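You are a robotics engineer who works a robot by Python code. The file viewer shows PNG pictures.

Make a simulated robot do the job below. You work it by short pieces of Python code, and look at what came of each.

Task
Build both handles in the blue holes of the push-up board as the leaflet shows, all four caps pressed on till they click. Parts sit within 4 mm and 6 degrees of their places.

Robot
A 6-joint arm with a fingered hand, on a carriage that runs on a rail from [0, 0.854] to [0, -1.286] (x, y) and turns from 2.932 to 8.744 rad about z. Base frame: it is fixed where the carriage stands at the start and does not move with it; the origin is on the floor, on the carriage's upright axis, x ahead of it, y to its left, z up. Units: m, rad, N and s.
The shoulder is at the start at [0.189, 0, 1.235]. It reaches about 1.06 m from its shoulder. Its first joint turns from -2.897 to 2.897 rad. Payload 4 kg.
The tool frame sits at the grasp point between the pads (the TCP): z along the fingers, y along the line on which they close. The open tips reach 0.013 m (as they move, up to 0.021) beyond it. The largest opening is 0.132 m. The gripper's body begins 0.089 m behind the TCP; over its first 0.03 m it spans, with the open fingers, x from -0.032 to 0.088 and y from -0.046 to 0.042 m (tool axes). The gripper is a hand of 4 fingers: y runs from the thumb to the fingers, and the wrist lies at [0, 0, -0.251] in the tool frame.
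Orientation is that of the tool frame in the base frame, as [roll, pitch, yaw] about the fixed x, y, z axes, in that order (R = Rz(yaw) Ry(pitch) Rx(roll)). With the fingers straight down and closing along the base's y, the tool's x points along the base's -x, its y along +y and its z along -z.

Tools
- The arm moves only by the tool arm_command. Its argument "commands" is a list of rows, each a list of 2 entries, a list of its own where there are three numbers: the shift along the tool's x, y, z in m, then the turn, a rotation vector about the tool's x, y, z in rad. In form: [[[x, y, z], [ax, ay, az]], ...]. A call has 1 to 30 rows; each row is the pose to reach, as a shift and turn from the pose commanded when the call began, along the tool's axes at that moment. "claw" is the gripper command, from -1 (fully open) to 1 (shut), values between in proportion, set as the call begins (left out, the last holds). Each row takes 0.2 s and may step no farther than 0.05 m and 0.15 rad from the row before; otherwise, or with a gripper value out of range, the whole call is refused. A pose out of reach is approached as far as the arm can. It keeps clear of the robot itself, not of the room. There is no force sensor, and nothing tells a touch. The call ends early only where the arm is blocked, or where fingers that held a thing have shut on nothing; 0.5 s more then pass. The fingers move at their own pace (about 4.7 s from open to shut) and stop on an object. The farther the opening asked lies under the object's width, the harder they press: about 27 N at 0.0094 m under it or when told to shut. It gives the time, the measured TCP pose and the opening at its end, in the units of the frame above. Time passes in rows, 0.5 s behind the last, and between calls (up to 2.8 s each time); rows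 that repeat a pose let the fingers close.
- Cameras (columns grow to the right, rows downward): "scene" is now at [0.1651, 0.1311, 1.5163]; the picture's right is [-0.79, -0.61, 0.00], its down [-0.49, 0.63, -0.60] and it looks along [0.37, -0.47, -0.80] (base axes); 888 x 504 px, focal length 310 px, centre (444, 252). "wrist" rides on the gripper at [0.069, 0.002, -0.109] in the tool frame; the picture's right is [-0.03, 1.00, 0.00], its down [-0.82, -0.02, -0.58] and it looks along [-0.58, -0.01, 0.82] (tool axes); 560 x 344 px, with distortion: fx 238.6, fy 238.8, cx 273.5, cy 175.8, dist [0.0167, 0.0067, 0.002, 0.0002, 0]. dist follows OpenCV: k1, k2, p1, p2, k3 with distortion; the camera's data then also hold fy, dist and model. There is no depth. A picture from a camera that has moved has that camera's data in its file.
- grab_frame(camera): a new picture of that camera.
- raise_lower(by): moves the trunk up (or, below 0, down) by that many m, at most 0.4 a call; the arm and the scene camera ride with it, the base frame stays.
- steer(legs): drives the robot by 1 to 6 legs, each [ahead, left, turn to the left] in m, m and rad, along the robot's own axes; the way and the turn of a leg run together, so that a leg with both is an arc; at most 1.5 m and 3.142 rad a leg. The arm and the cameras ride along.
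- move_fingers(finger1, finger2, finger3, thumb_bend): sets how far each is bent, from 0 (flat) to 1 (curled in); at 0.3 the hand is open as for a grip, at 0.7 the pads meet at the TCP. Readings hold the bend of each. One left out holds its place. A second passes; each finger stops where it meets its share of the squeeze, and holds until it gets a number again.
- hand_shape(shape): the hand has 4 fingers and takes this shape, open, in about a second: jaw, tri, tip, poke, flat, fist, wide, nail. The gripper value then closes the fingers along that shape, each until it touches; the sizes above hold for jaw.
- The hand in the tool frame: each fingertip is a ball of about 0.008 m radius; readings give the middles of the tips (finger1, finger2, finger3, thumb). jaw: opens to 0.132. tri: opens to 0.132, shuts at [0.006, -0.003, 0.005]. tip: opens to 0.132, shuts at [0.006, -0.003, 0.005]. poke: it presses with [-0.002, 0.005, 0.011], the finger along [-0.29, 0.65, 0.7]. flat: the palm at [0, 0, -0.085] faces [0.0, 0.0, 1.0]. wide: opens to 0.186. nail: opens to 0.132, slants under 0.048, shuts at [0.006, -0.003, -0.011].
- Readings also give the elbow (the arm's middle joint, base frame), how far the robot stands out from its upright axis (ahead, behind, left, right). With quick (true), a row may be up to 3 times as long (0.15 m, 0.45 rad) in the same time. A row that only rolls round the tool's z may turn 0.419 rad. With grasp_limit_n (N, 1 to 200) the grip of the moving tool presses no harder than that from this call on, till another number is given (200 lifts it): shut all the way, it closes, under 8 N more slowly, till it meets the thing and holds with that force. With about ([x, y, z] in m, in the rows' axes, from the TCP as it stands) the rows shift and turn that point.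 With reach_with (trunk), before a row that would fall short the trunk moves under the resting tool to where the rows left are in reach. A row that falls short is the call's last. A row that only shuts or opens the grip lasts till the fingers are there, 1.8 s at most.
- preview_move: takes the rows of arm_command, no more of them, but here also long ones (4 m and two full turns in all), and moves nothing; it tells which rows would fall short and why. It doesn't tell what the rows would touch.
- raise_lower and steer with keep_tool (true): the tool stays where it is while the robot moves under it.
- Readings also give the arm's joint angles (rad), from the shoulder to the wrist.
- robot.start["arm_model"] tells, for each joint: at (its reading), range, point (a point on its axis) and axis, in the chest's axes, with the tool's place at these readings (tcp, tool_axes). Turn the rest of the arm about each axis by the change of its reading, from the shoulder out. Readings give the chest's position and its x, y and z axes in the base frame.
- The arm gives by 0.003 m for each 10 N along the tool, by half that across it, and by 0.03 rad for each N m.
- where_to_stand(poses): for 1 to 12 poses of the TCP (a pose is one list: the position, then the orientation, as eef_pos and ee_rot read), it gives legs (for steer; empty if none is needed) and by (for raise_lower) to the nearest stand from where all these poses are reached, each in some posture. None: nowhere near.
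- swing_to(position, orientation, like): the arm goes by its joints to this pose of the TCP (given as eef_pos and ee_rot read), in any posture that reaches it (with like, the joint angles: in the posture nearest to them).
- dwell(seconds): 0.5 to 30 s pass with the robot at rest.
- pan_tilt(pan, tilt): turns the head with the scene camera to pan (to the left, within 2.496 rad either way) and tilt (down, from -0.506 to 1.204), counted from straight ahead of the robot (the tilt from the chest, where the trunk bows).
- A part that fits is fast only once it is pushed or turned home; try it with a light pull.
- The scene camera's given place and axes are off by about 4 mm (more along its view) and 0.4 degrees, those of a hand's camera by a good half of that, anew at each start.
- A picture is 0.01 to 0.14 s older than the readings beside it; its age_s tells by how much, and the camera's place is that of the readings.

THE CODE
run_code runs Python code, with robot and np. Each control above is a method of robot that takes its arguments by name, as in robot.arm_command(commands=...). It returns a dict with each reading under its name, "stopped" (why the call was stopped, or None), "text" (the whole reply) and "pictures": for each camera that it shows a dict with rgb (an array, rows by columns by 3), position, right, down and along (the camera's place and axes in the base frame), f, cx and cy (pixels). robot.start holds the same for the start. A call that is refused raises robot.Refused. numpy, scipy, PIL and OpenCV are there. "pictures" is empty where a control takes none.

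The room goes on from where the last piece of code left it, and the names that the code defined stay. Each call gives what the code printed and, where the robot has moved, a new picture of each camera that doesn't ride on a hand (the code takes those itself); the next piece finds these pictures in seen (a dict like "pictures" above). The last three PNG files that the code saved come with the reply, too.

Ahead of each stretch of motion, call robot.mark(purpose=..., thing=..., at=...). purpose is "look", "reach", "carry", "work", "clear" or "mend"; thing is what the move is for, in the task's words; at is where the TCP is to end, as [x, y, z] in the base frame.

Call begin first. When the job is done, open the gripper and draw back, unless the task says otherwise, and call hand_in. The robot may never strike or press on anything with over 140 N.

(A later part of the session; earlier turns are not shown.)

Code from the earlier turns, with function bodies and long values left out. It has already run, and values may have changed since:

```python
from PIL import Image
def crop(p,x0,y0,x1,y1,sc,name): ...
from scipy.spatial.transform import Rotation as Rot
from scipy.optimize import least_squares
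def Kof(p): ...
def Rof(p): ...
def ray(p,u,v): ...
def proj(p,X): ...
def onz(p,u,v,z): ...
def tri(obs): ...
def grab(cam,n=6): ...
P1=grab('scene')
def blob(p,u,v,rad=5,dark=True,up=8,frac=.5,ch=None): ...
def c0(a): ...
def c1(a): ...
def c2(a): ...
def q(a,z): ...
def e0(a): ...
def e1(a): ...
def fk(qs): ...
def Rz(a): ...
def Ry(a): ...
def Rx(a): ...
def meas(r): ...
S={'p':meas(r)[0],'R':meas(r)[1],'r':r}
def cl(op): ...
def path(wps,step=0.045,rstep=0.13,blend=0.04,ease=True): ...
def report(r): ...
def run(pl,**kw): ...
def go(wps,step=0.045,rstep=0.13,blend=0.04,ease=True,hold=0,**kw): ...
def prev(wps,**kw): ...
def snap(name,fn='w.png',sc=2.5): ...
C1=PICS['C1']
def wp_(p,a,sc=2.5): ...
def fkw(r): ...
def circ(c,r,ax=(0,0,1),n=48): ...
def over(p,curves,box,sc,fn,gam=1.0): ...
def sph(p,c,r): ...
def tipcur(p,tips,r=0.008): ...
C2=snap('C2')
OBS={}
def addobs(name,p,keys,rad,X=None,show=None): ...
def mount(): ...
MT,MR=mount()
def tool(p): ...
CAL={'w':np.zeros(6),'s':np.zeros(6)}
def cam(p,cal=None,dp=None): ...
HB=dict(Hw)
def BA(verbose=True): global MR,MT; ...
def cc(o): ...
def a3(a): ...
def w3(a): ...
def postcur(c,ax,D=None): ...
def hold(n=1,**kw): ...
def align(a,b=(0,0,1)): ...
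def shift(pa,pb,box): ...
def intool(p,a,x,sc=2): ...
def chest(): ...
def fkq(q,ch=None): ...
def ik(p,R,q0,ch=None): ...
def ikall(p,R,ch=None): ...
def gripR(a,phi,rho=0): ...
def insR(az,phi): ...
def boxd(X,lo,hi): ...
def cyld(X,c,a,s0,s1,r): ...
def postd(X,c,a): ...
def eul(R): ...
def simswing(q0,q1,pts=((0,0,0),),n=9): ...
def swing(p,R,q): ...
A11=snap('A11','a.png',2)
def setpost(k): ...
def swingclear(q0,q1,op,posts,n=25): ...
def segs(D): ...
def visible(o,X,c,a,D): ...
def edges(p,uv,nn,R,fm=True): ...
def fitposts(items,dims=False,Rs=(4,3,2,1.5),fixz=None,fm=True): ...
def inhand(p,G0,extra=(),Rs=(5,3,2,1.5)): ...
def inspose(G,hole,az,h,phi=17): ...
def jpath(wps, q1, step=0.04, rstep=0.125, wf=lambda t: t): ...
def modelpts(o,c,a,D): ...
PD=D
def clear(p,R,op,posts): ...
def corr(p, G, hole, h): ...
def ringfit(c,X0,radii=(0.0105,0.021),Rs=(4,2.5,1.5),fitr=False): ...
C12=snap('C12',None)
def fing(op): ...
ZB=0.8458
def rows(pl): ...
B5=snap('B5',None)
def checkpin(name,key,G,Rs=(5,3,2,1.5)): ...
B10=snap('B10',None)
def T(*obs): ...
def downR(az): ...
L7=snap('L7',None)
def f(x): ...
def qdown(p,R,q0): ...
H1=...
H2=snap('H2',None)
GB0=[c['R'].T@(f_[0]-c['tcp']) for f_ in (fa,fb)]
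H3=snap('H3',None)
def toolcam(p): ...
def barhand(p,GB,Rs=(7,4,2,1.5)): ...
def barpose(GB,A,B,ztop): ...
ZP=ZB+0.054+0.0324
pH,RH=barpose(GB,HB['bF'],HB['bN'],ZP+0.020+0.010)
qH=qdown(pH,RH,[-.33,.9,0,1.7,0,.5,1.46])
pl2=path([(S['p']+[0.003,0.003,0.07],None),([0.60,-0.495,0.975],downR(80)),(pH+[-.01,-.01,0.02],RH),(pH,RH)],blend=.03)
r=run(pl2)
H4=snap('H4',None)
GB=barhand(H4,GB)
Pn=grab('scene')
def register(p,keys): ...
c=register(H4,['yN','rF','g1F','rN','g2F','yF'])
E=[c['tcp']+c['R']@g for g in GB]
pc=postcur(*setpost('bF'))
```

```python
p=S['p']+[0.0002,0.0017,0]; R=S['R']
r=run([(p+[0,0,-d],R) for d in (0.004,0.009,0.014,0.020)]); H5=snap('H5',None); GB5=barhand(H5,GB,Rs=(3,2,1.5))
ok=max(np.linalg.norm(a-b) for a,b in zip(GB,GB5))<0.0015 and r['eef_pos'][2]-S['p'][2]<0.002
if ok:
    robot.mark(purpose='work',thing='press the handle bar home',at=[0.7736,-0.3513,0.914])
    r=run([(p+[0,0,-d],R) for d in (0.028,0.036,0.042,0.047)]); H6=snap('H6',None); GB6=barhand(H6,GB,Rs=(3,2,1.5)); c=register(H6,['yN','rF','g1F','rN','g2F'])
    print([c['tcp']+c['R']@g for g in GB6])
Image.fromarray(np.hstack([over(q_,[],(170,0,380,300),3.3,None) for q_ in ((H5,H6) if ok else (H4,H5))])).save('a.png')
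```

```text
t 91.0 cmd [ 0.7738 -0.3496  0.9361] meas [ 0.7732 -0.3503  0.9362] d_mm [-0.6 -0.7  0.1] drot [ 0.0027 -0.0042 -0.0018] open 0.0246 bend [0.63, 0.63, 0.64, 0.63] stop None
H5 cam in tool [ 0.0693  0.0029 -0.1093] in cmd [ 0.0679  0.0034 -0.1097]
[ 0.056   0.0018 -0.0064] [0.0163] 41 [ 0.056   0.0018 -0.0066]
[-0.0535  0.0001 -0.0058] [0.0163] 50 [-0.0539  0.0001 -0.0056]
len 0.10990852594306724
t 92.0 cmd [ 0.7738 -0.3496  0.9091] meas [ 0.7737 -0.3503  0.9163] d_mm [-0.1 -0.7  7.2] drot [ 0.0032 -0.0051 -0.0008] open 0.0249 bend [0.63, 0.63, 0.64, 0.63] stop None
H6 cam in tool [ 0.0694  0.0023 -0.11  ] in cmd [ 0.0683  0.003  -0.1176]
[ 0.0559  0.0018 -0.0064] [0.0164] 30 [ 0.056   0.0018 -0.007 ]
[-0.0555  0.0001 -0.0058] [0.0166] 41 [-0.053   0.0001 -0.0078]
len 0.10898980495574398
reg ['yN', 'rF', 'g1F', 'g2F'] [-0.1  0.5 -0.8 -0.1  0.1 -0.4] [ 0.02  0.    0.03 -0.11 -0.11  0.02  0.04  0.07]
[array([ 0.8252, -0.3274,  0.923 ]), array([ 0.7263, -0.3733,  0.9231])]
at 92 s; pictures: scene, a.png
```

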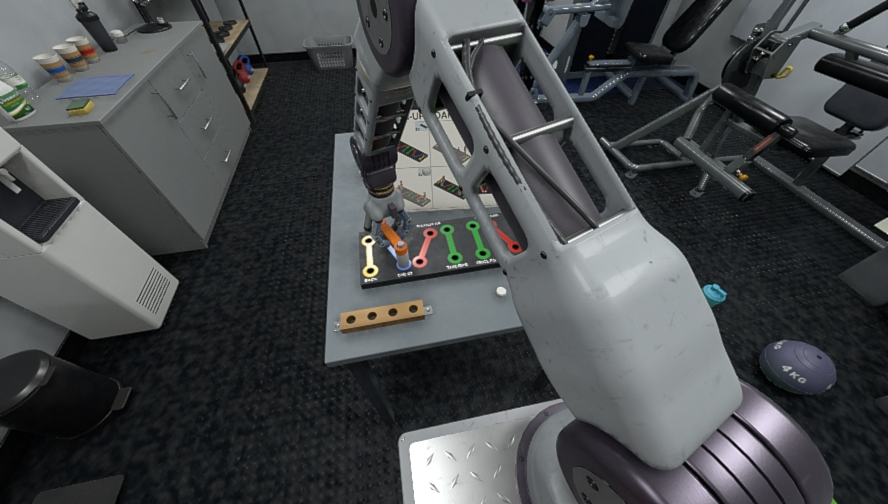

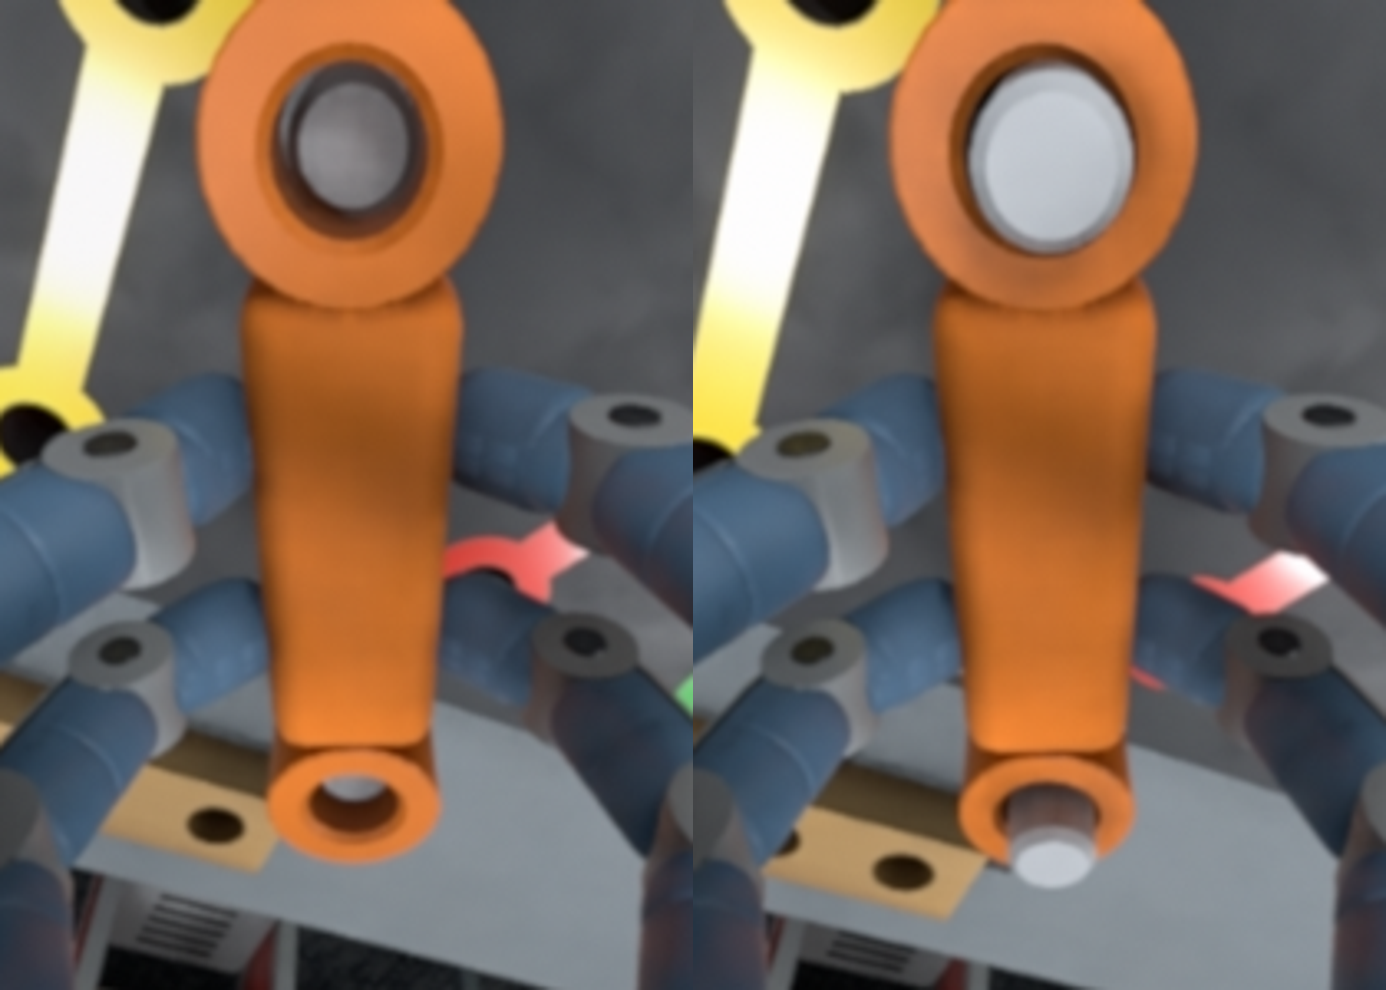

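```python
def zon(c,u,v,xy):
    o,d=ray(c,u,v); t=((np.array(xy[:2])-o[:2])@d[:2])/(d[:2]@d[:2]); return o+d*t
c=cam(H6); 
f6=lambda a:(170+(a[0]-693)/3.3-.5,a[1]/3.3-.5)
print('pin top',zon(c,*f6((1052,864)),HB['bN']),'ring',zon(c,*f6((1047,813)),HB['bN']))
for p,k,keys in [(C12,'b2N',['r2N','b2N']),(C12,'b2F',['r2N','b2N']),(B10,'bF',['bF']),(L7,'bN',['rN','bN','g1N']),(L7,'bF',['rN','bN','g1N']),(A11,'b2F',['r2F','g2F','g1F'])]:
    c=register(p,keys); s,_=fitposts([(*setpost(k),[c])],Rs=(3,2,1.5)); pc,pa=s[0]
    print(k,pc,[round(zon(c,*proj(c,pc+pa*h)[0],HB[k])[2],4) for h in (-.027,.027,.0594)])
print(HB['bN'],PD)
c=cam(C12); Image.fromarray(np.hstack([over(c,postcur(*setpost('b2N'))[2:]+[circ(HB['b2N'],.0204)],(235,50,315,195),7,None,.7),over(c,[],(235,50,315,195),7,None,.7)])).save('a.png')
```

```text
pin top [ 0.725  -0.3748  0.9321] ring [ 0.7246 -0.3741  0.921 ]
reg ['r2N', 'b2N'] [-0.4  0.5  0.  -0.1  0.1  0.2] [ 0.1   0.09 -0.09 -0.08]
n [84] med 0.204
b2N [ 0.7247 -0.7365  0.8751] [np.float64(0.8452), np.float64(0.9003), np.float64(0.9332)]
reg ['r2N', 'b2N'] [-0.4  0.5  0.  -0.1  0.1  0.2] [ 0.1   0.09 -0.09 -0.08]
n [110] med 0.224
b2F [ 0.8215 -0.7817  0.8755] [np.float64(0.8451), np.float64(0.8996), np.float64(0.9326)]
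reg ['bF'] [ 0.2 -1.1 -0.5 -0.3  0.  -0.1] [0.03 0.04]
n [89] med 0.123
bF [ 0.8239 -0.3312  0.8751] [np.float64(0.8444), np.float64(0.8999), np.float64(0.933)]
reg ['rN', 'bN'] [-1.4 -0.6 -0.1 -0.1  0.2 -0. ] [ 0.12  0.03 -0.12  0.01]
n [91] med 0.099
bN [ 0.7226 -0.3758  0.8754] [np.float64(0.8446), np.float64(0.9), np.float64(0.9332)]
reg ['rN', 'bN'] [-1.4 -0.6 -0.1 -0.1  0.2 -0. ] [ 0.12  0.03 -0.12  0.01]
n [60] med 0.123
bF [ 0.8257 -0.328   0.8732] [np.float64(0.8477), np.float64(0.9002), np.float64(0.9322)]
reg ['r2F', 'g2F', 'g1F'] [ 0.3 -0.4  0.4  0.3 -0.2 -0.3] [-0.14 -0.02  0.1   0.02  0.01  0.03]
n [83] med 0.23
b2F [ 0.8224 -0.7847  0.8776] [np.float64(0.8464), np.float64(0.9001), np.float64(0.9326)]
[ 0.7251 -0.375   0.8459] {'r0': np.float64(0.009808336660046052), 'l0': np.float64(0.020199173689470794), 'r1': np.float64(0.015744308032709937), 'l1': np.float64(0.054021731601269156), 'r2': np.float64(0.007921416458889014), 'l2': np.float64(0.03235409320807245)}
at 92 s; pictures: a.png
```

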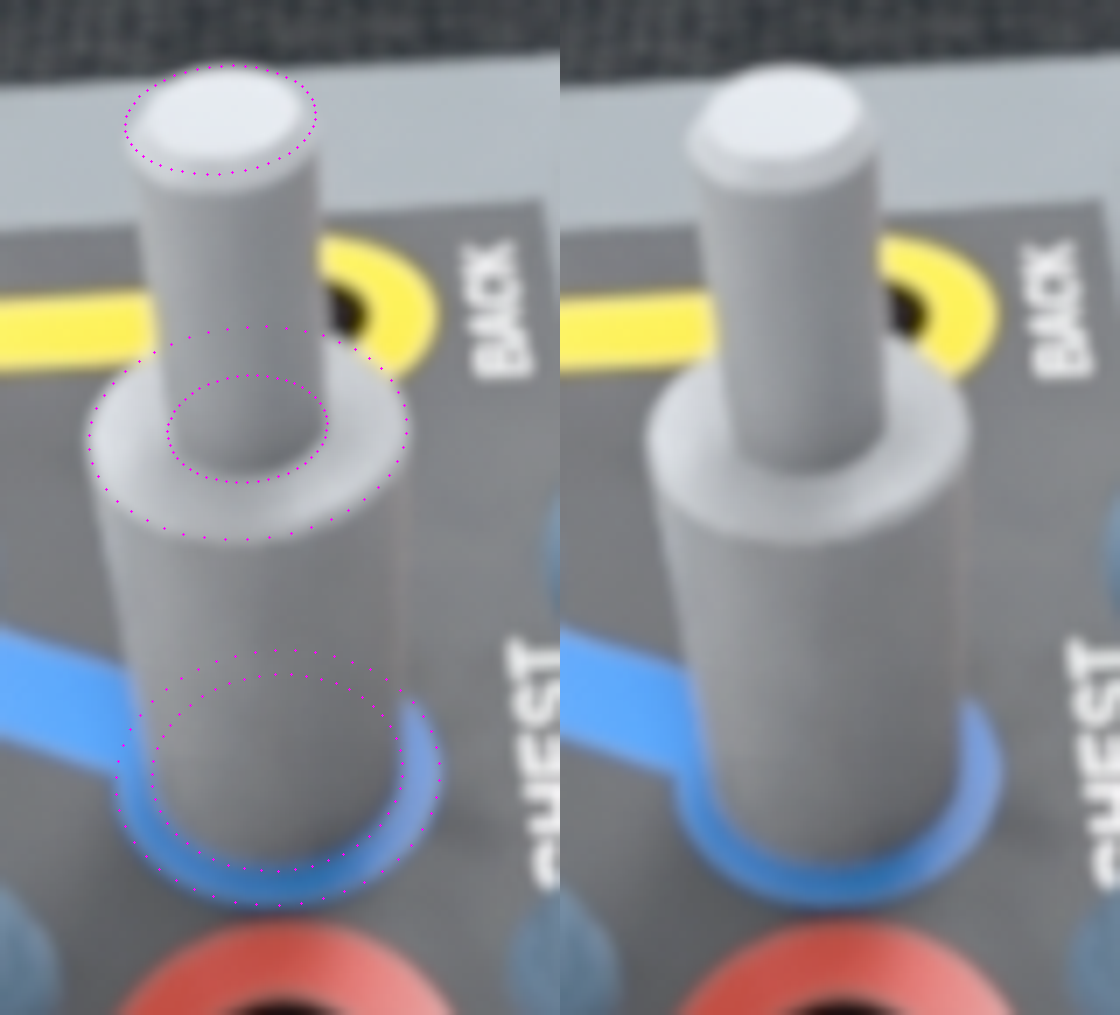

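```python
h2a=np.array([0.6335,-0.7555,0.8411]);h2b=np.array([0.6457,-0.8653,0.8411])
az2=np.degrees(np.arctan2(*(h2a-h2b)[[1,0]])); R2=downR(az2); g2=(h2a+h2b)/2; g2[2]=0.8368; pre=g2+[0,0,0.05]
robot.mark(purpose='clear',thing='handle bar',at=[0.77,-0.355,0.965])
p=np.array([0.7738,-0.350,0.9152]); R=S['R']
r=run([(p,R)]*3+[(p+[0,0,.012],R),(p+[0,0,.032],R),(p+[-.002,-.004,.05],R)],claw=cl(0.036))
H7=snap('H7',None); crop(H7,100,0,460,300,2.5,'b.png')
pl=path([([0.755,-0.39,0.985],None),([0.635,-0.70,0.975],downR(az2-10)),(pre+[0,0.01,0.05],R2),(pre,R2)],blend=.04)
cs=[min(min(v) for v in clear(p,R,.036,{k:setpost(k) for k in ('bN','bF','b2N','b2F')}).values()) for p,R in pl]; print(cs)
t=robot.preview_move(commands=rows(pl))['text']; print(t)
if t.startswith('every') and min(cs)>15:
    robot.mark(purpose='reach',thing='handle bar',at=[0.628,-0.811,0.837])
    r=run(pl); print(r['joint angles'])
    H8=snap('H8',None); c=cam(H8)
    fa=ringfit(c,h2a,(0.0163,),fitr=True); fb=ringfit(c,h2b,(0.0163,),fitr=True); print(fa,fb,np.linalg.norm(fa[0]-fb[0]))
    over(c,[circ(f_[0],f_[1][0]) for f_ in (fa,fb)]+[np.linspace([.679,-.857,ZB],[.679,-.7,ZB],50)],(0,0,560,344),2.5,'a.png')
```

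```text
t 93.7 cmd [ 0.7718 -0.354   0.9652] meas [ 0.7722 -0.3539  0.9642] d_mm [ 0.4  0.1 -1. ] drot [-0.0001 -0.0012  0.0002] open 0.0363 bend [0.59, 0.6, 0.6, 0.59] stop None
H7 cam in tool [ 0.069   0.0033 -0.1101] in cmd [ 0.0693  0.0033 -0.1092]
[32.3, 36.4, 43.2, 62.1, 94.2, 121.4, 120.2, 98.7, 76.3, 61.7, 51.6, 41.5, 41.0, 42.0, 29.8]
every row is in reach
fingertips at the last pose, as now bent (base frame): [[0.663, -0.79, 0.882], [0.666, -0.826, 0.882], [0.617, -0.831, 0.882], [0.612, -0.795, 0.882]]
t 97.1 cmd [ 0.6396 -0.8104  0.8868] meas [ 0.6392 -0.8125  0.8857] d_mm [-0.4 -2.1 -1.1] drot [-0.0033  0.0022 -0.0015] open 0.0366 bend [0.59, 0.59, 0.59, 0.59] stop None
[0.518, 0.874, 0.0, 1.911, -0.005, 0.358, -0.628]
H8 cam in tool [ 0.0684  0.0008 -0.1099] in cmd [ 0.0666  0.0006 -0.1086]
(array([ 0.6341, -0.7561,  0.8411]), array([0.0163]), 36) (array([ 0.6457, -0.8656,  0.8411]), array([0.0163]), 53) 0.1101503552044928
at 97 s; pictures: scene, b.png, a.png
```

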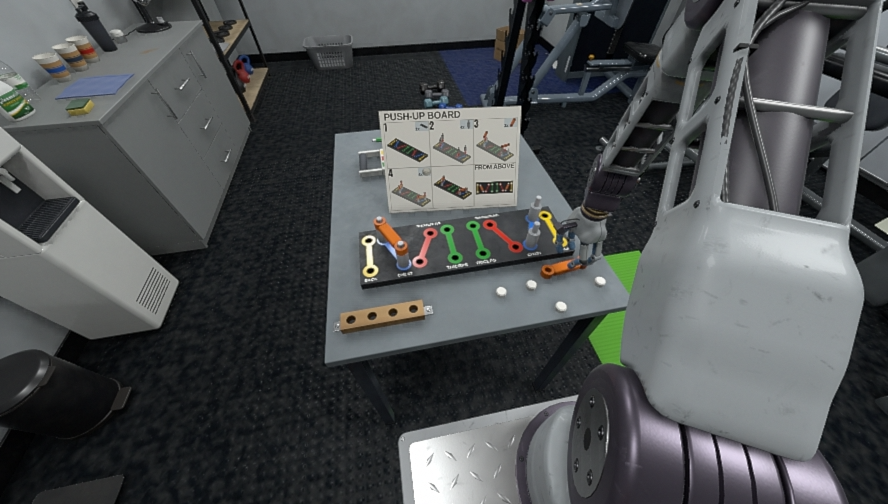

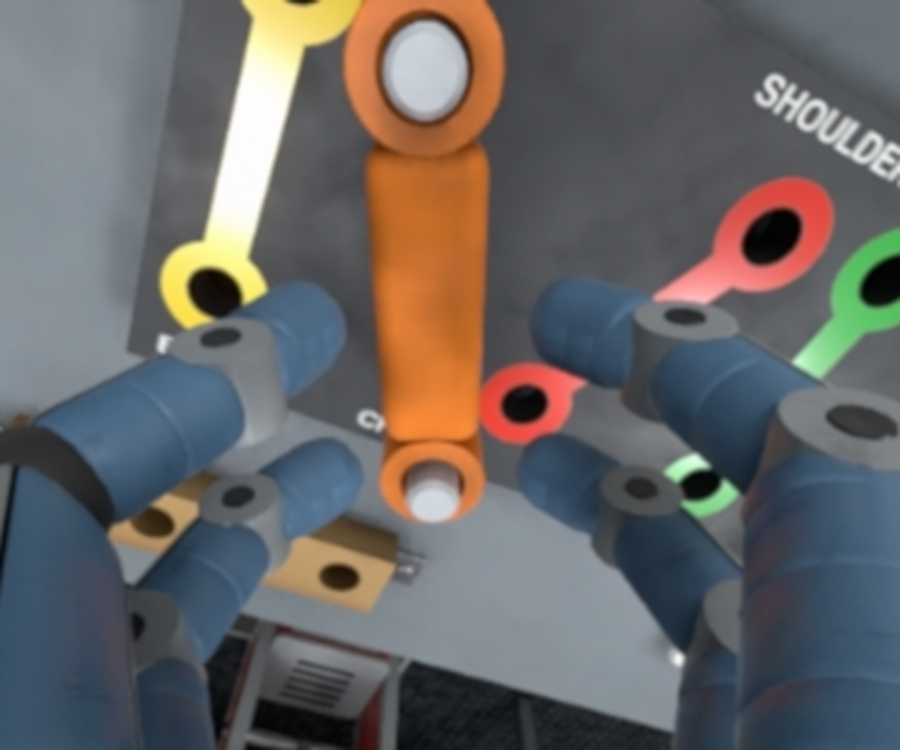

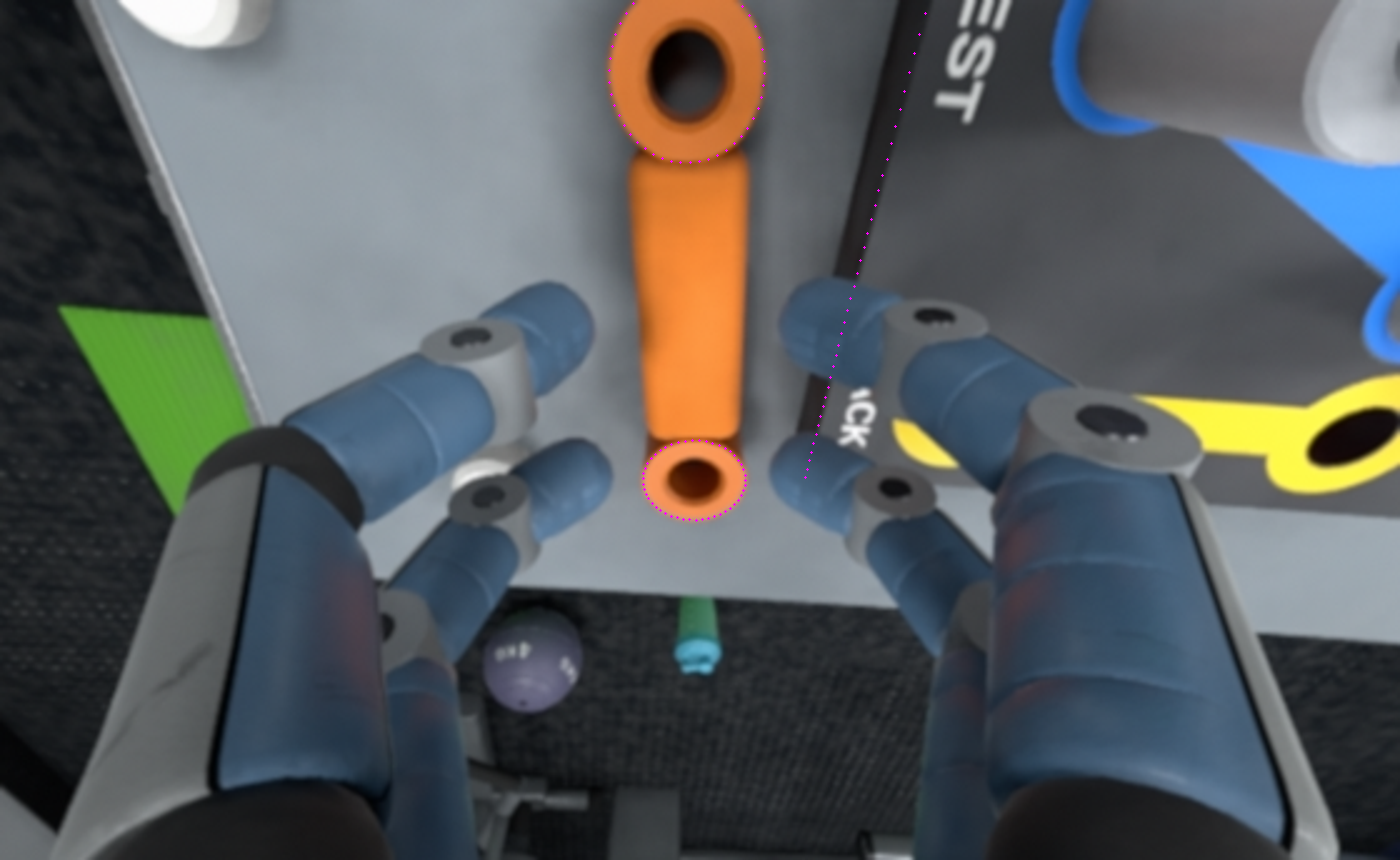

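```python
h2a,h2b=fa[0],fb[0]; az2=np.degrees(np.arctan2(*(h2a-h2b)[[1,0]])); R2=downR(az2); m=(h2a+h2b)/2+[0,0.001,0]
pl=[(np.r_[m[:2],z]+R2[:,1]*l,R2) for z,l in [(0.877,-.001),(0.862,-.002),(0.851,-.004),(0.846,-.008),(0.841,-.012),(0.8378,-.0145)]]
print([clear(p-[0,0,.001],R,.0366,{})['board'][:2] for p,R in pl])
r=run(pl); H9=snap('H9',None); crop(H9,0,0,560,344,2.5,'a.png'); print(r['fingertips'])
```

```text
[[21.7, 19.9], [11.2, 8.5], [5.0, 2.3], [4.4, 1.7], [5.1, 1.6], [6.2, 2.7]]
t 98.6 cmd [ 0.6255 -0.8114  0.8378] meas [ 0.6243 -0.8111  0.8374] d_mm [-1.2  0.3 -0.4] drot [-0.003   0.0003  0.0017] open 0.0366 bend [0.59, 0.59, 0.59, 0.59] stop None
H9 cam in tool [ 0.0682  0.0028 -0.1104] in cmd [ 0.0689  0.0015 -0.1098]
[[0.0185, 0.0258, 0.0047], [-0.0179, 0.0256, 0.0047], [-0.0184, -0.0256, 0.0054], [0.0203, -0.0266, 0.0051]]
at 99 s; pictures: scene, a.png
```

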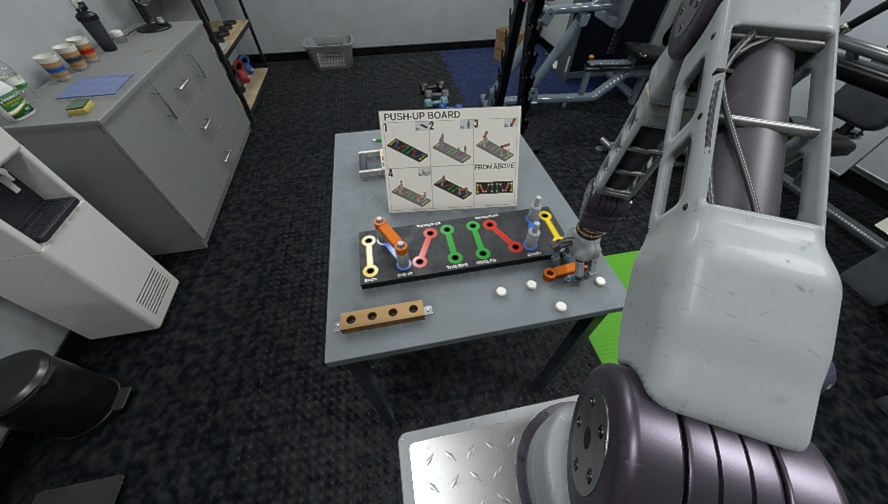

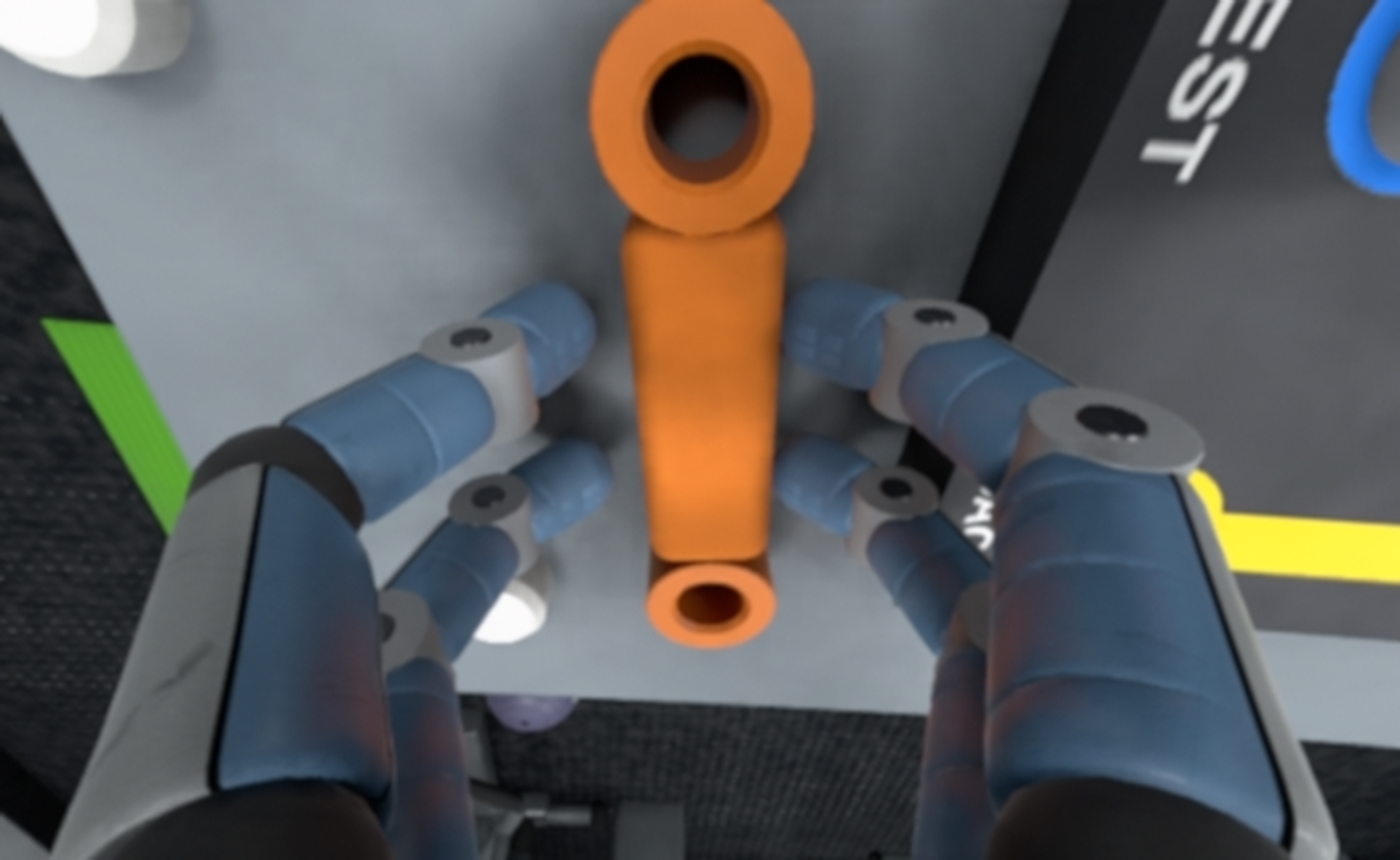

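```python
r=hold(1,claw=1,grasp_limit_n=18); print(r['fingertips']); H10=snap('H10',None)
GB=barhand(H10,[np.array([0.055,0.002,-0.005]),np.array([-0.055,0.002,-0.005])],Rs=(8,4,2,1.5))
pH,RH=barpose(GB,HB['b2N'],HB['b2F'],ZP+0.020+0.010)
pl=path([(S['p']+[0.0,0.003,0.125],None),([0.69,-0.79,0.98],downR(120)),(pH+[-.012,-.004,0.02],RH),(pH,RH)],blend=.03)
print([round(min(float(postd(np.array([p+R@(GB[0]+(GB[1]-GB[0])*t+[0,0,.01]) for t in np.linspace(0,1,9)]),*setpost(k)).min()) for k in ('b2N','b2F')),3) for p,R in pl])
t=robot.preview_move(commands=rows(pl))['text']; print(t)
if t.startswith('every') and abs(np.linalg.norm(GB[0]-GB[1])-.11)<.002 and r['opening']>.02:
    robot.mark(purpose='carry',thing='handle bar onto the right posts',at=[float(pH[0]),float(pH[1]),0.915])
    r=run(pl); print(r['joint angles'])
    H11=snap('H11',None); GB=barhand(H11,GB); c=register(H11,['y2N','y2F','r2N','r2F','g2N','g2F'])
    E=[c['tcp']+c['R']@g for g in GB]; print(E[0]-HB['b2N'],E[1]-HB['b2F'],c['tcp'])
    over(c,postcur(*setpost('b2N'))[-1:]+[circ(HB[k],.0103) for k in HB],(0,0,560,344),2.5,'a.png')
```

```text
t 100.1 cmd [ 0.6255 -0.8114  0.8378] meas [ 0.6245 -0.811   0.8375] d_mm [-1.   0.4 -0.3] drot [-0.004   0.0002  0.0017] open 0.0246 bend [0.63, 0.63, 0.64, 0.63] stop None
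[[0.0176, 0.0207, 0.0053], [-0.0185, 0.0203, 0.0048], [-0.0175, -0.0186, 0.004], [0.0182, -0.0187, 0.0053]]
H10 cam in tool [ 0.068   0.0028 -0.1104] in cmd [ 0.069   0.0018 -0.1098]
[ 0.0552  0.0019 -0.005 ] [0.0162] 39 [ 0.0551  0.0019 -0.0044]
[-0.0532  0.0007 -0.005 ] [0.0161] 53 [-0.0546  0.0007 -0.0038]
len 0.1097601541342949
[0.089, 0.089, 0.093, 0.094, 0.083, 0.071, 0.061, 0.053, 0.047, 0.043, 0.041, 0.033, 0.02]
every row is in reach
fingertips at the last pose, as now bent (base frame): [[0.767, -0.737, 0.953], [0.799, -0.753, 0.953], [0.783, -0.788, 0.954], [0.75, -0.772, 0.953]]
t 103.1 cmd [ 0.7743 -0.7634  0.9581] meas [ 0.775  -0.7642  0.9583] d_mm [ 0.7 -0.8  0.2] drot [-0.0016  0.0051 -0.0021] open 0.0246 bend [0.63, 0.63, 0.64, 0.63] stop None
[0.34, 0.881, 0.0, 1.567, -0.005, 0.698, -1.478]
H11 cam in tool [ 0.0678  0.0015 -0.1093] in cmd [ 0.0664  0.0016 -0.1098]
[ 0.0551  0.0018 -0.0044] [0.0163] 37 [ 0.0551  0.0018 -0.0042]
[-0.0545  0.0006 -0.0038] [0.0162] 51 [-0.0553  0.0006 -0.0032]
len 0.11035001835609382
reg ['y2N', 'y2F', 'r2N', 'r2F', 'g2F'] [-0.8  0.2  1.2 -0.2  0.9 -1.4] [-0.04  0.13 -0.16 -0.03  0.29 -0.09 -0.15 -0.02  0.02  0.02]
[ 0.0008 -0.0008  0.1179] [ 0.0009 -0.0014  0.1164] [ 0.7748 -0.7643  0.9593]
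at 103 s; pictures: scene, a.png
```

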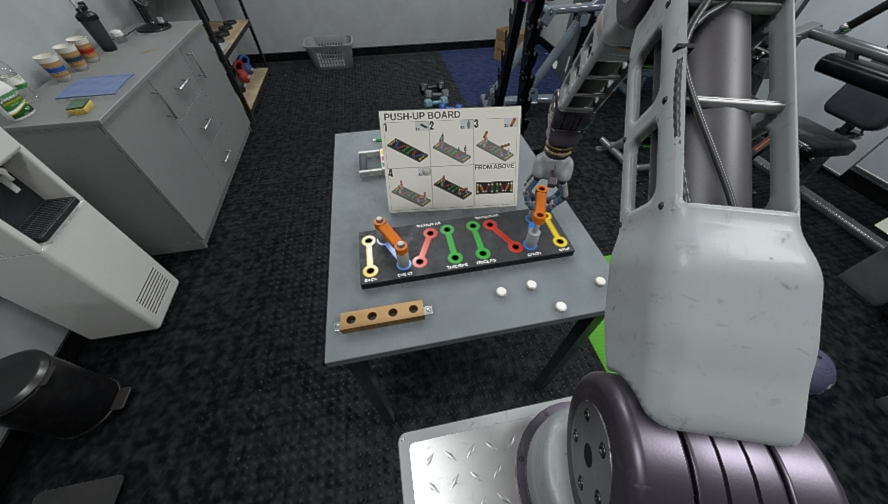

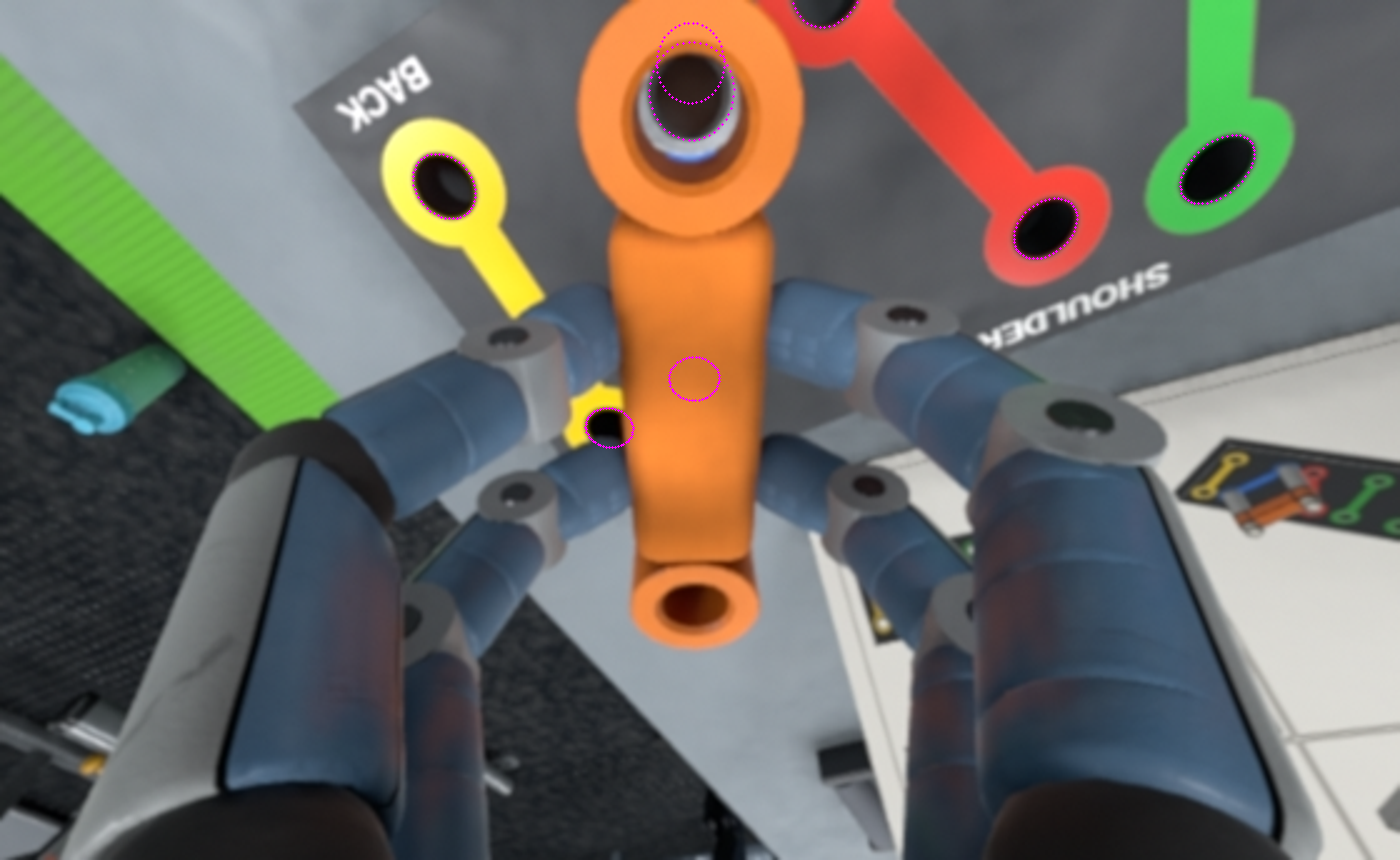

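```python
p=S['p']+[-0.0006,0.0007,0]; R=S['R']
r=run([(p+[0,0,-d],R) for d in (0.004,0.009,0.014,0.020)]); H12=snap('H12',None); GB5=barhand(H12,GB,Rs=(3,2,1.5))
ok=max(np.linalg.norm(a-b) for a,b in zip(GB,GB5))<0.002 and r['eef_pos'][2]-S['p'][2]<0.002
if ok:
    robot.mark(purpose='work',thing='press the handle bar home',at=[0.7737,-0.7627,0.917])
    r=run([(p+[0,0,-d],R) for d in (0.028,0.036,0.042,0.047)]); H13=snap('H13',None); GB6=barhand(H13,GB,Rs=(3,2,1.5)); c=register(H13,['y2N','y2F','r2F','g2F'])
    print([c['tcp']+c['R']@g for g in GB6])
Image.fromarray(np.hstack([over(q_,[],(170,0,380,300),3.3,None) for q_ in ((H12,H13) if ok else (H11,H12))])).save('a.png')
```

```text
t 104.2 cmd [ 0.7737 -0.7627  0.9381] meas [ 0.7745 -0.7629  0.9367] d_mm [ 0.8 -0.2 -1.4] drot [-0.0015  0.0029 -0.0031] open 0.0246 bend [0.63, 0.63, 0.64, 0.63] stop None
H12 cam in tool [ 0.0696  0.0023 -0.1112] in cmd [ 0.0685  0.003  -0.1099]
[ 0.0551  0.0018 -0.0042] [0.0163] 40 [ 0.0551  0.0018 -0.0043]
[-0.0552  0.0006 -0.0032] [0.0163] 52 [-0.0553  0.0006 -0.0032]
len 0.11042290991805596
t 105.2 cmd [ 0.7737 -0.7627  0.9111] meas [ 0.7744 -0.7639  0.9183] d_mm [ 0.7 -1.2  7.2] drot [-0.0023 -0.0012 -0.0042] open 0.0252 bend [0.63, 0.63, 0.64, 0.63] stop None
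H13 cam in tool [ 0.0688  0.0011 -0.1091] in cmd [ 0.0678  0.0007 -0.1162]
[ 0.0551  0.0016 -0.0042] [0.0165] 40 [ 0.0553  0.0016 -0.0054]
[-0.056   0.0005 -0.0032] [0.0165] 38 [-0.0544  0.0005 -0.0045]
len 0.1096657147900696
reg ['y2N', 'r2F', 'g2F'] [-1.   0.2  0.2  0.5  0.1 -0.1] [-0.01 -0.02 -0.07 -0.05  0.06  0.04]
[array([ 0.724 , -0.7392,  0.9236]), array([ 0.823 , -0.7864,  0.9229])]
at 105 s; pictures: scene, a.png
```

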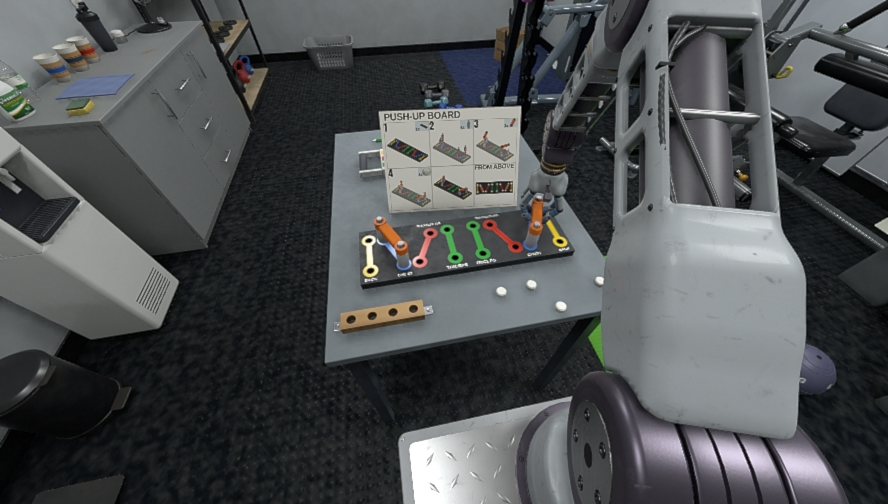

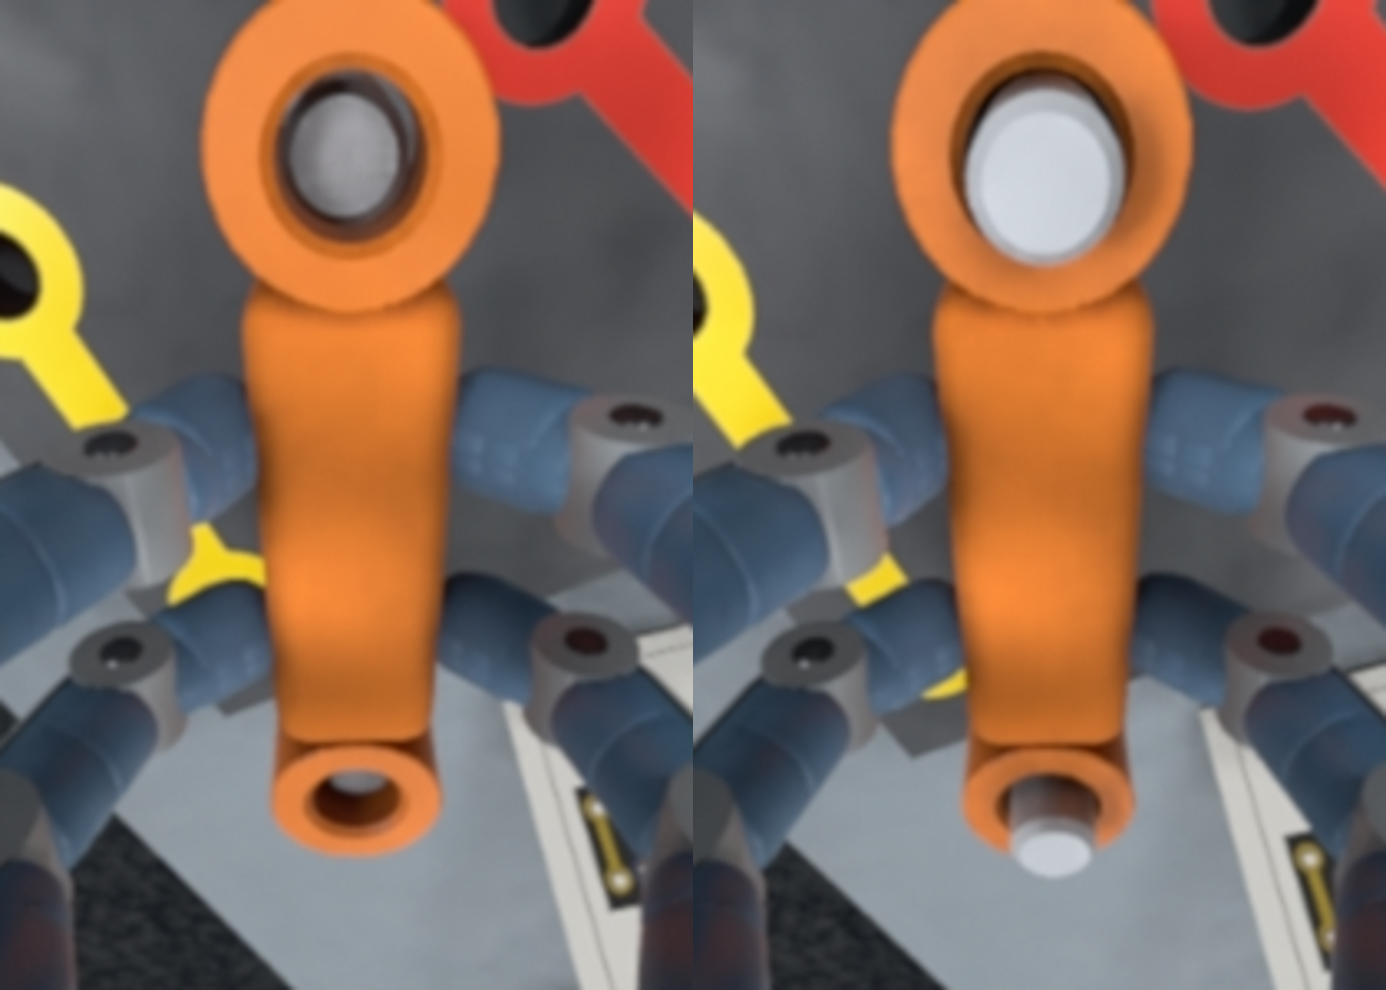

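```python
CAPS={1:np.array([0.5979,-0.6131,0.8333]),2:T((C1,(330,194)),(C2,(219,220)),(B5,(772,678)))[0],3:T((B5,(658,710)),(C12,(1238,375)),(H1,(617,719)))[0],4:np.array([0.5786,-0.8838,0.8333])}; print(CAPS)
OFF=np.array([0.018,0.0005,0])
def cappose(xy,az,z): R=downR(az); return np.r_[xy[:2],z]-R@OFF,R
robot.mark(purpose='clear',thing='handle bar',at=[0.77,-0.765,0.967])
p=np.array([0.774,-0.763,0.9175]); R=S['R']
r=run([(p,R)]*3+[(p+[0,0,.012],R),(p+[0,0,.032],R),(p+[-.003,-.003,.05],R)],claw=cl(0.036))
H14=snap('H14',None); crop(H14,100,0,460,300,2.5,'b.png')
pc_,Rc_=cappose(CAPS[4],165,0.868)
pl=path([([0.745,-0.795,0.98],None),(pc_+[0.01,0.005,0.075],Rc_),(pc_,Rc_)],blend=.04)
cs=[min(min(v) for v in clear(p,R,.036,{k:setpost(k) for k in ('b2N','b2F')}).values()) for p,R in pl]; print(cs)
t=robot.preview_move(commands=rows(pl))['text']; print(t)
if t.startswith('every') and min(cs)>15:
    robot.mark(purpose='reach',thing='cap',at=[float(pc_[0]),float(pc_[1]),0.835])
    r=run(pl); print(r['joint angles'])
    K1=snap('K1',None); c=cam(K1); print(ringfit(c,CAPS[4],(0.011,),fitr=True))
    u,v=proj(c,CAPS[4])[0].astype(int)
    Image.fromarray(np.hstack([over(c,[],(150,0,400,250),3.2,None),over(c,[circ(CAPS[4],.011),circ(CAPS[4]-[0,0,.002],.013),circ(CAPS[4]-[0,0,.0125],.012)],(u-40,v-40,u+40,v+40),10,None,2)])).save('a.png')
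```

```text
{1: array([ 0.5979, -0.6131,  0.8333]), 2: array([ 0.6025, -0.6984,  0.8333]), 3: array([ 0.5266, -0.7486,  0.8323]), 4: array([ 0.5786, -0.8838,  0.8333])}
t 106.9 cmd [ 0.771  -0.766   0.9675] meas [ 0.7721 -0.7658  0.9658] d_mm [ 1.1  0.2 -1.7] drot [-0.0014  0.0007 -0.0061] open 0.0371 bend [0.59, 0.59, 0.59, 0.59] stop None
H14 cam in tool [ 0.069   0.0007 -0.11  ] in cmd [ 0.0681  0.0019 -0.1083]
[34.6, 36.2, 54.7, 76.5, 91.4, 77.1, 51.9, 34.2]
every row is in reach
fingertips at the last pose, as now bent (base frame): [[0.585, -0.859, 0.863], [0.62, -0.869, 0.863], [0.607, -0.919, 0.863], [0.571, -0.908, 0.863]]
t 108.9 cmd [ 0.5959 -0.8889  0.868 ] meas [ 0.5971 -0.891   0.8678] d_mm [ 1.2 -2.1 -0.2] drot [ 0.0032 -0.0019  0.0012] open 0.0374 bend [0.59, 0.59, 0.59, 0.59] stop None
[0.688, 0.923, 0.0, 1.869, 0.012, 0.347, -2.012]
K1 cam in tool [ 0.0697  0.0034 -0.1091] in cmd [ 0.0681  0.0013 -0.1088]
(array([ 0.5795, -0.8838,  0.8333]), array([0.0112]), 49)
at 109 s; pictures: scene, b.png, a.png
```

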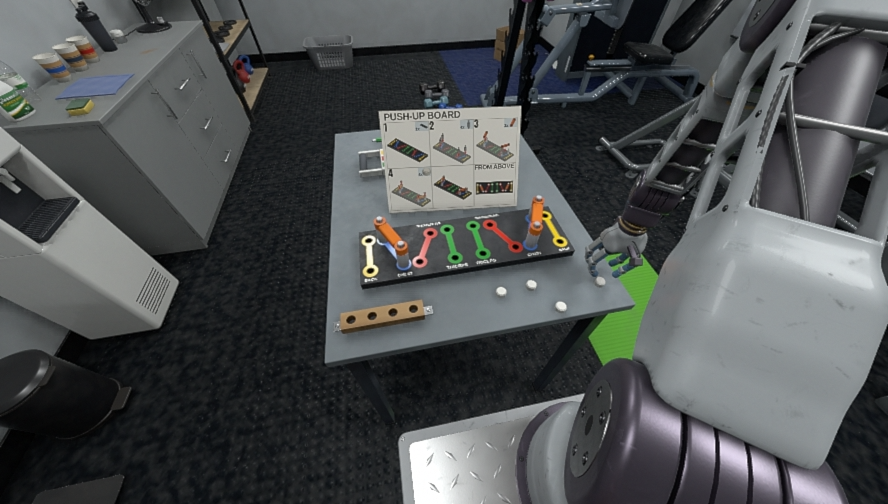

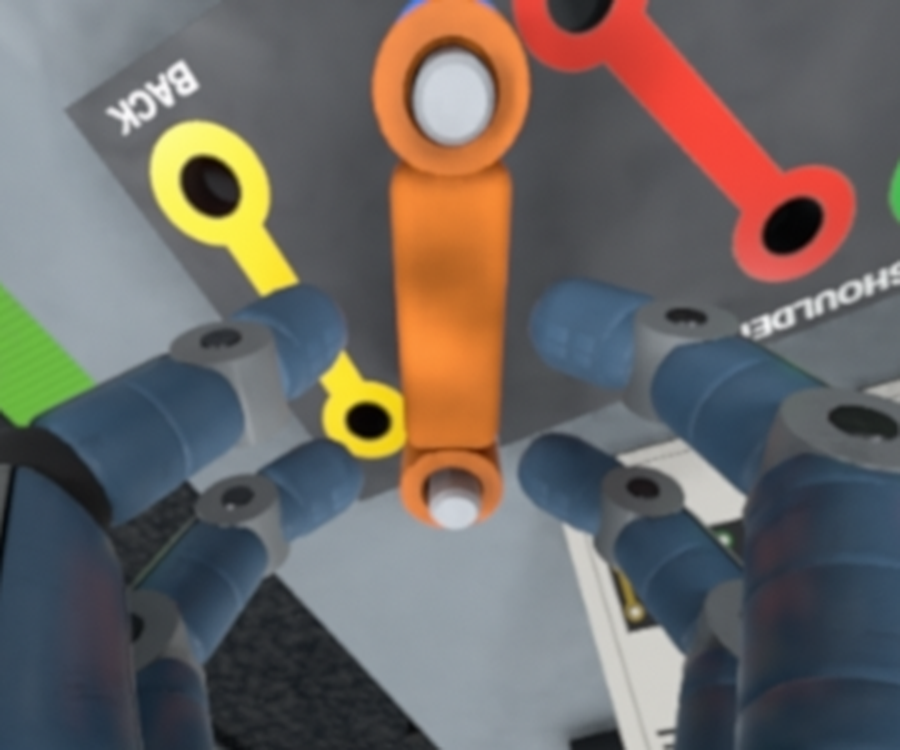

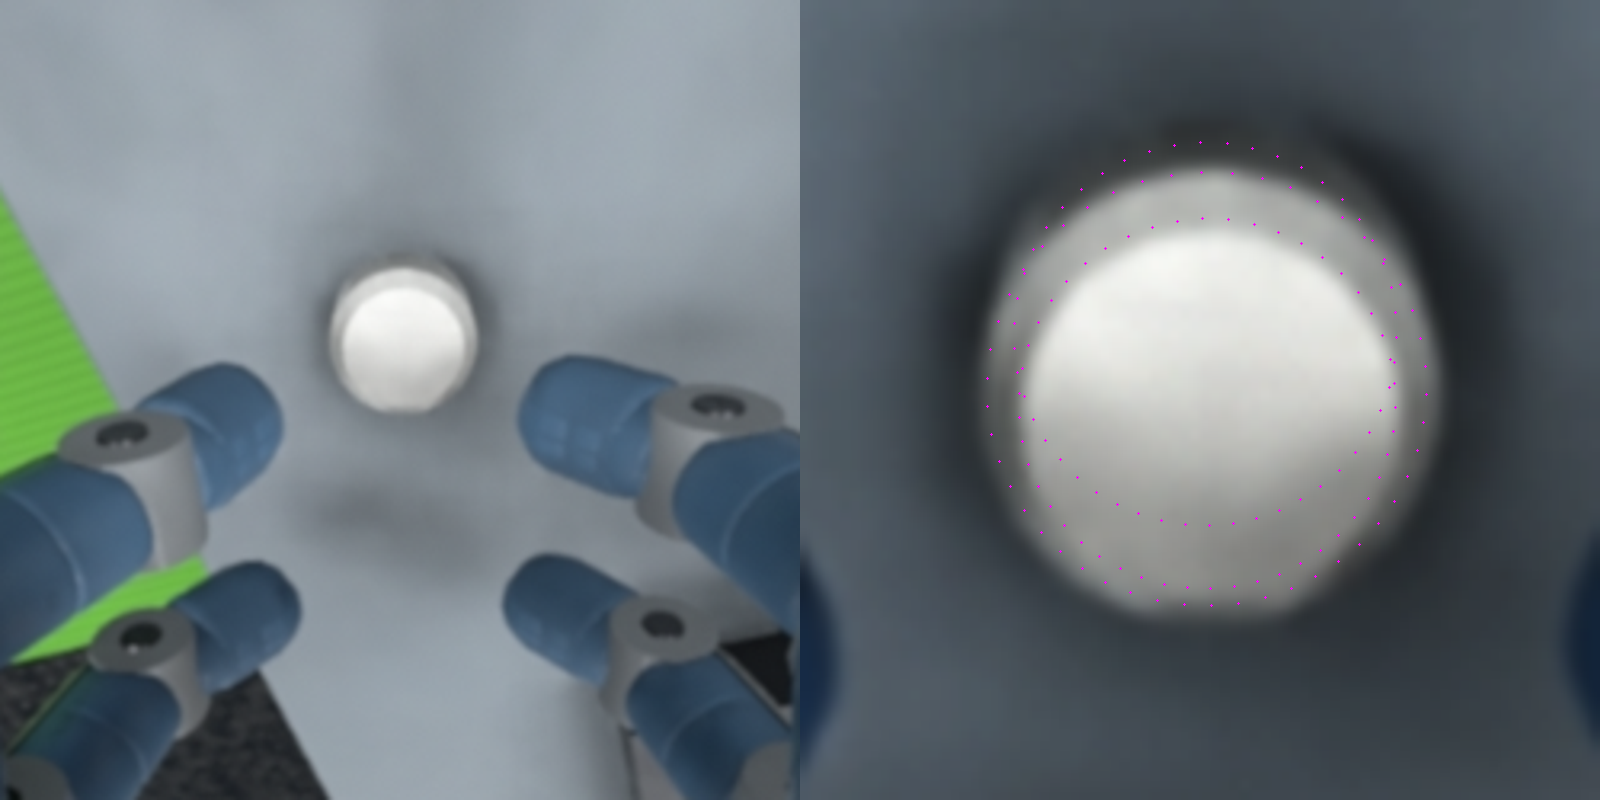

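```python
X=ringfit(cam(K1),CAPS[4],(0.0112,))[0]
pg,Rg=cappose(X,165,0.8347)
r=go([(pg,Rg)],step=0.018); K2=snap('K2',None)
def caphand(p,g,Rs=(5,3,2,1.5)):
    tc=toolcam(p); X,rr,n=ringfit(tc,g,(0.0112,),Rs=Rs,fitr=True); X2=tc['position']+(X-tc['position'])*0.0112/rr[0]; print('cap',X,rr,n,X2); return X,X2
def capcur(g): return [circ(g,.0112),circ(g+[0,0,.0025],.0137),circ(g+[0,0,.0125],.013)]
c=cam(K2); g,_=caphand(K2,c['R'].T@(X-c['tcp']))
over(toolcam(K2),capcur(g),(170,60,380,230),5,'a.png');
```

```text
t 110.0 cmd [ 0.5968 -0.889   0.8347] meas [ 0.5984 -0.8889  0.8344] d_mm [ 1.6  0.1 -0.3] drot [ 0.0032 -0.0019  0.0012] open 0.0374 bend [0.59, 0.59, 0.59, 0.59] stop None
K2 cam in tool [ 0.0695  0.0016 -0.1105] in cmd [ 0.0681  0.0016 -0.1101]
cap [0.0188 0.0009 0.0015] [0.0116] 35 [ 0.0203  0.0009 -0.0017]
at 110 s; pictures: scene, a.png
```

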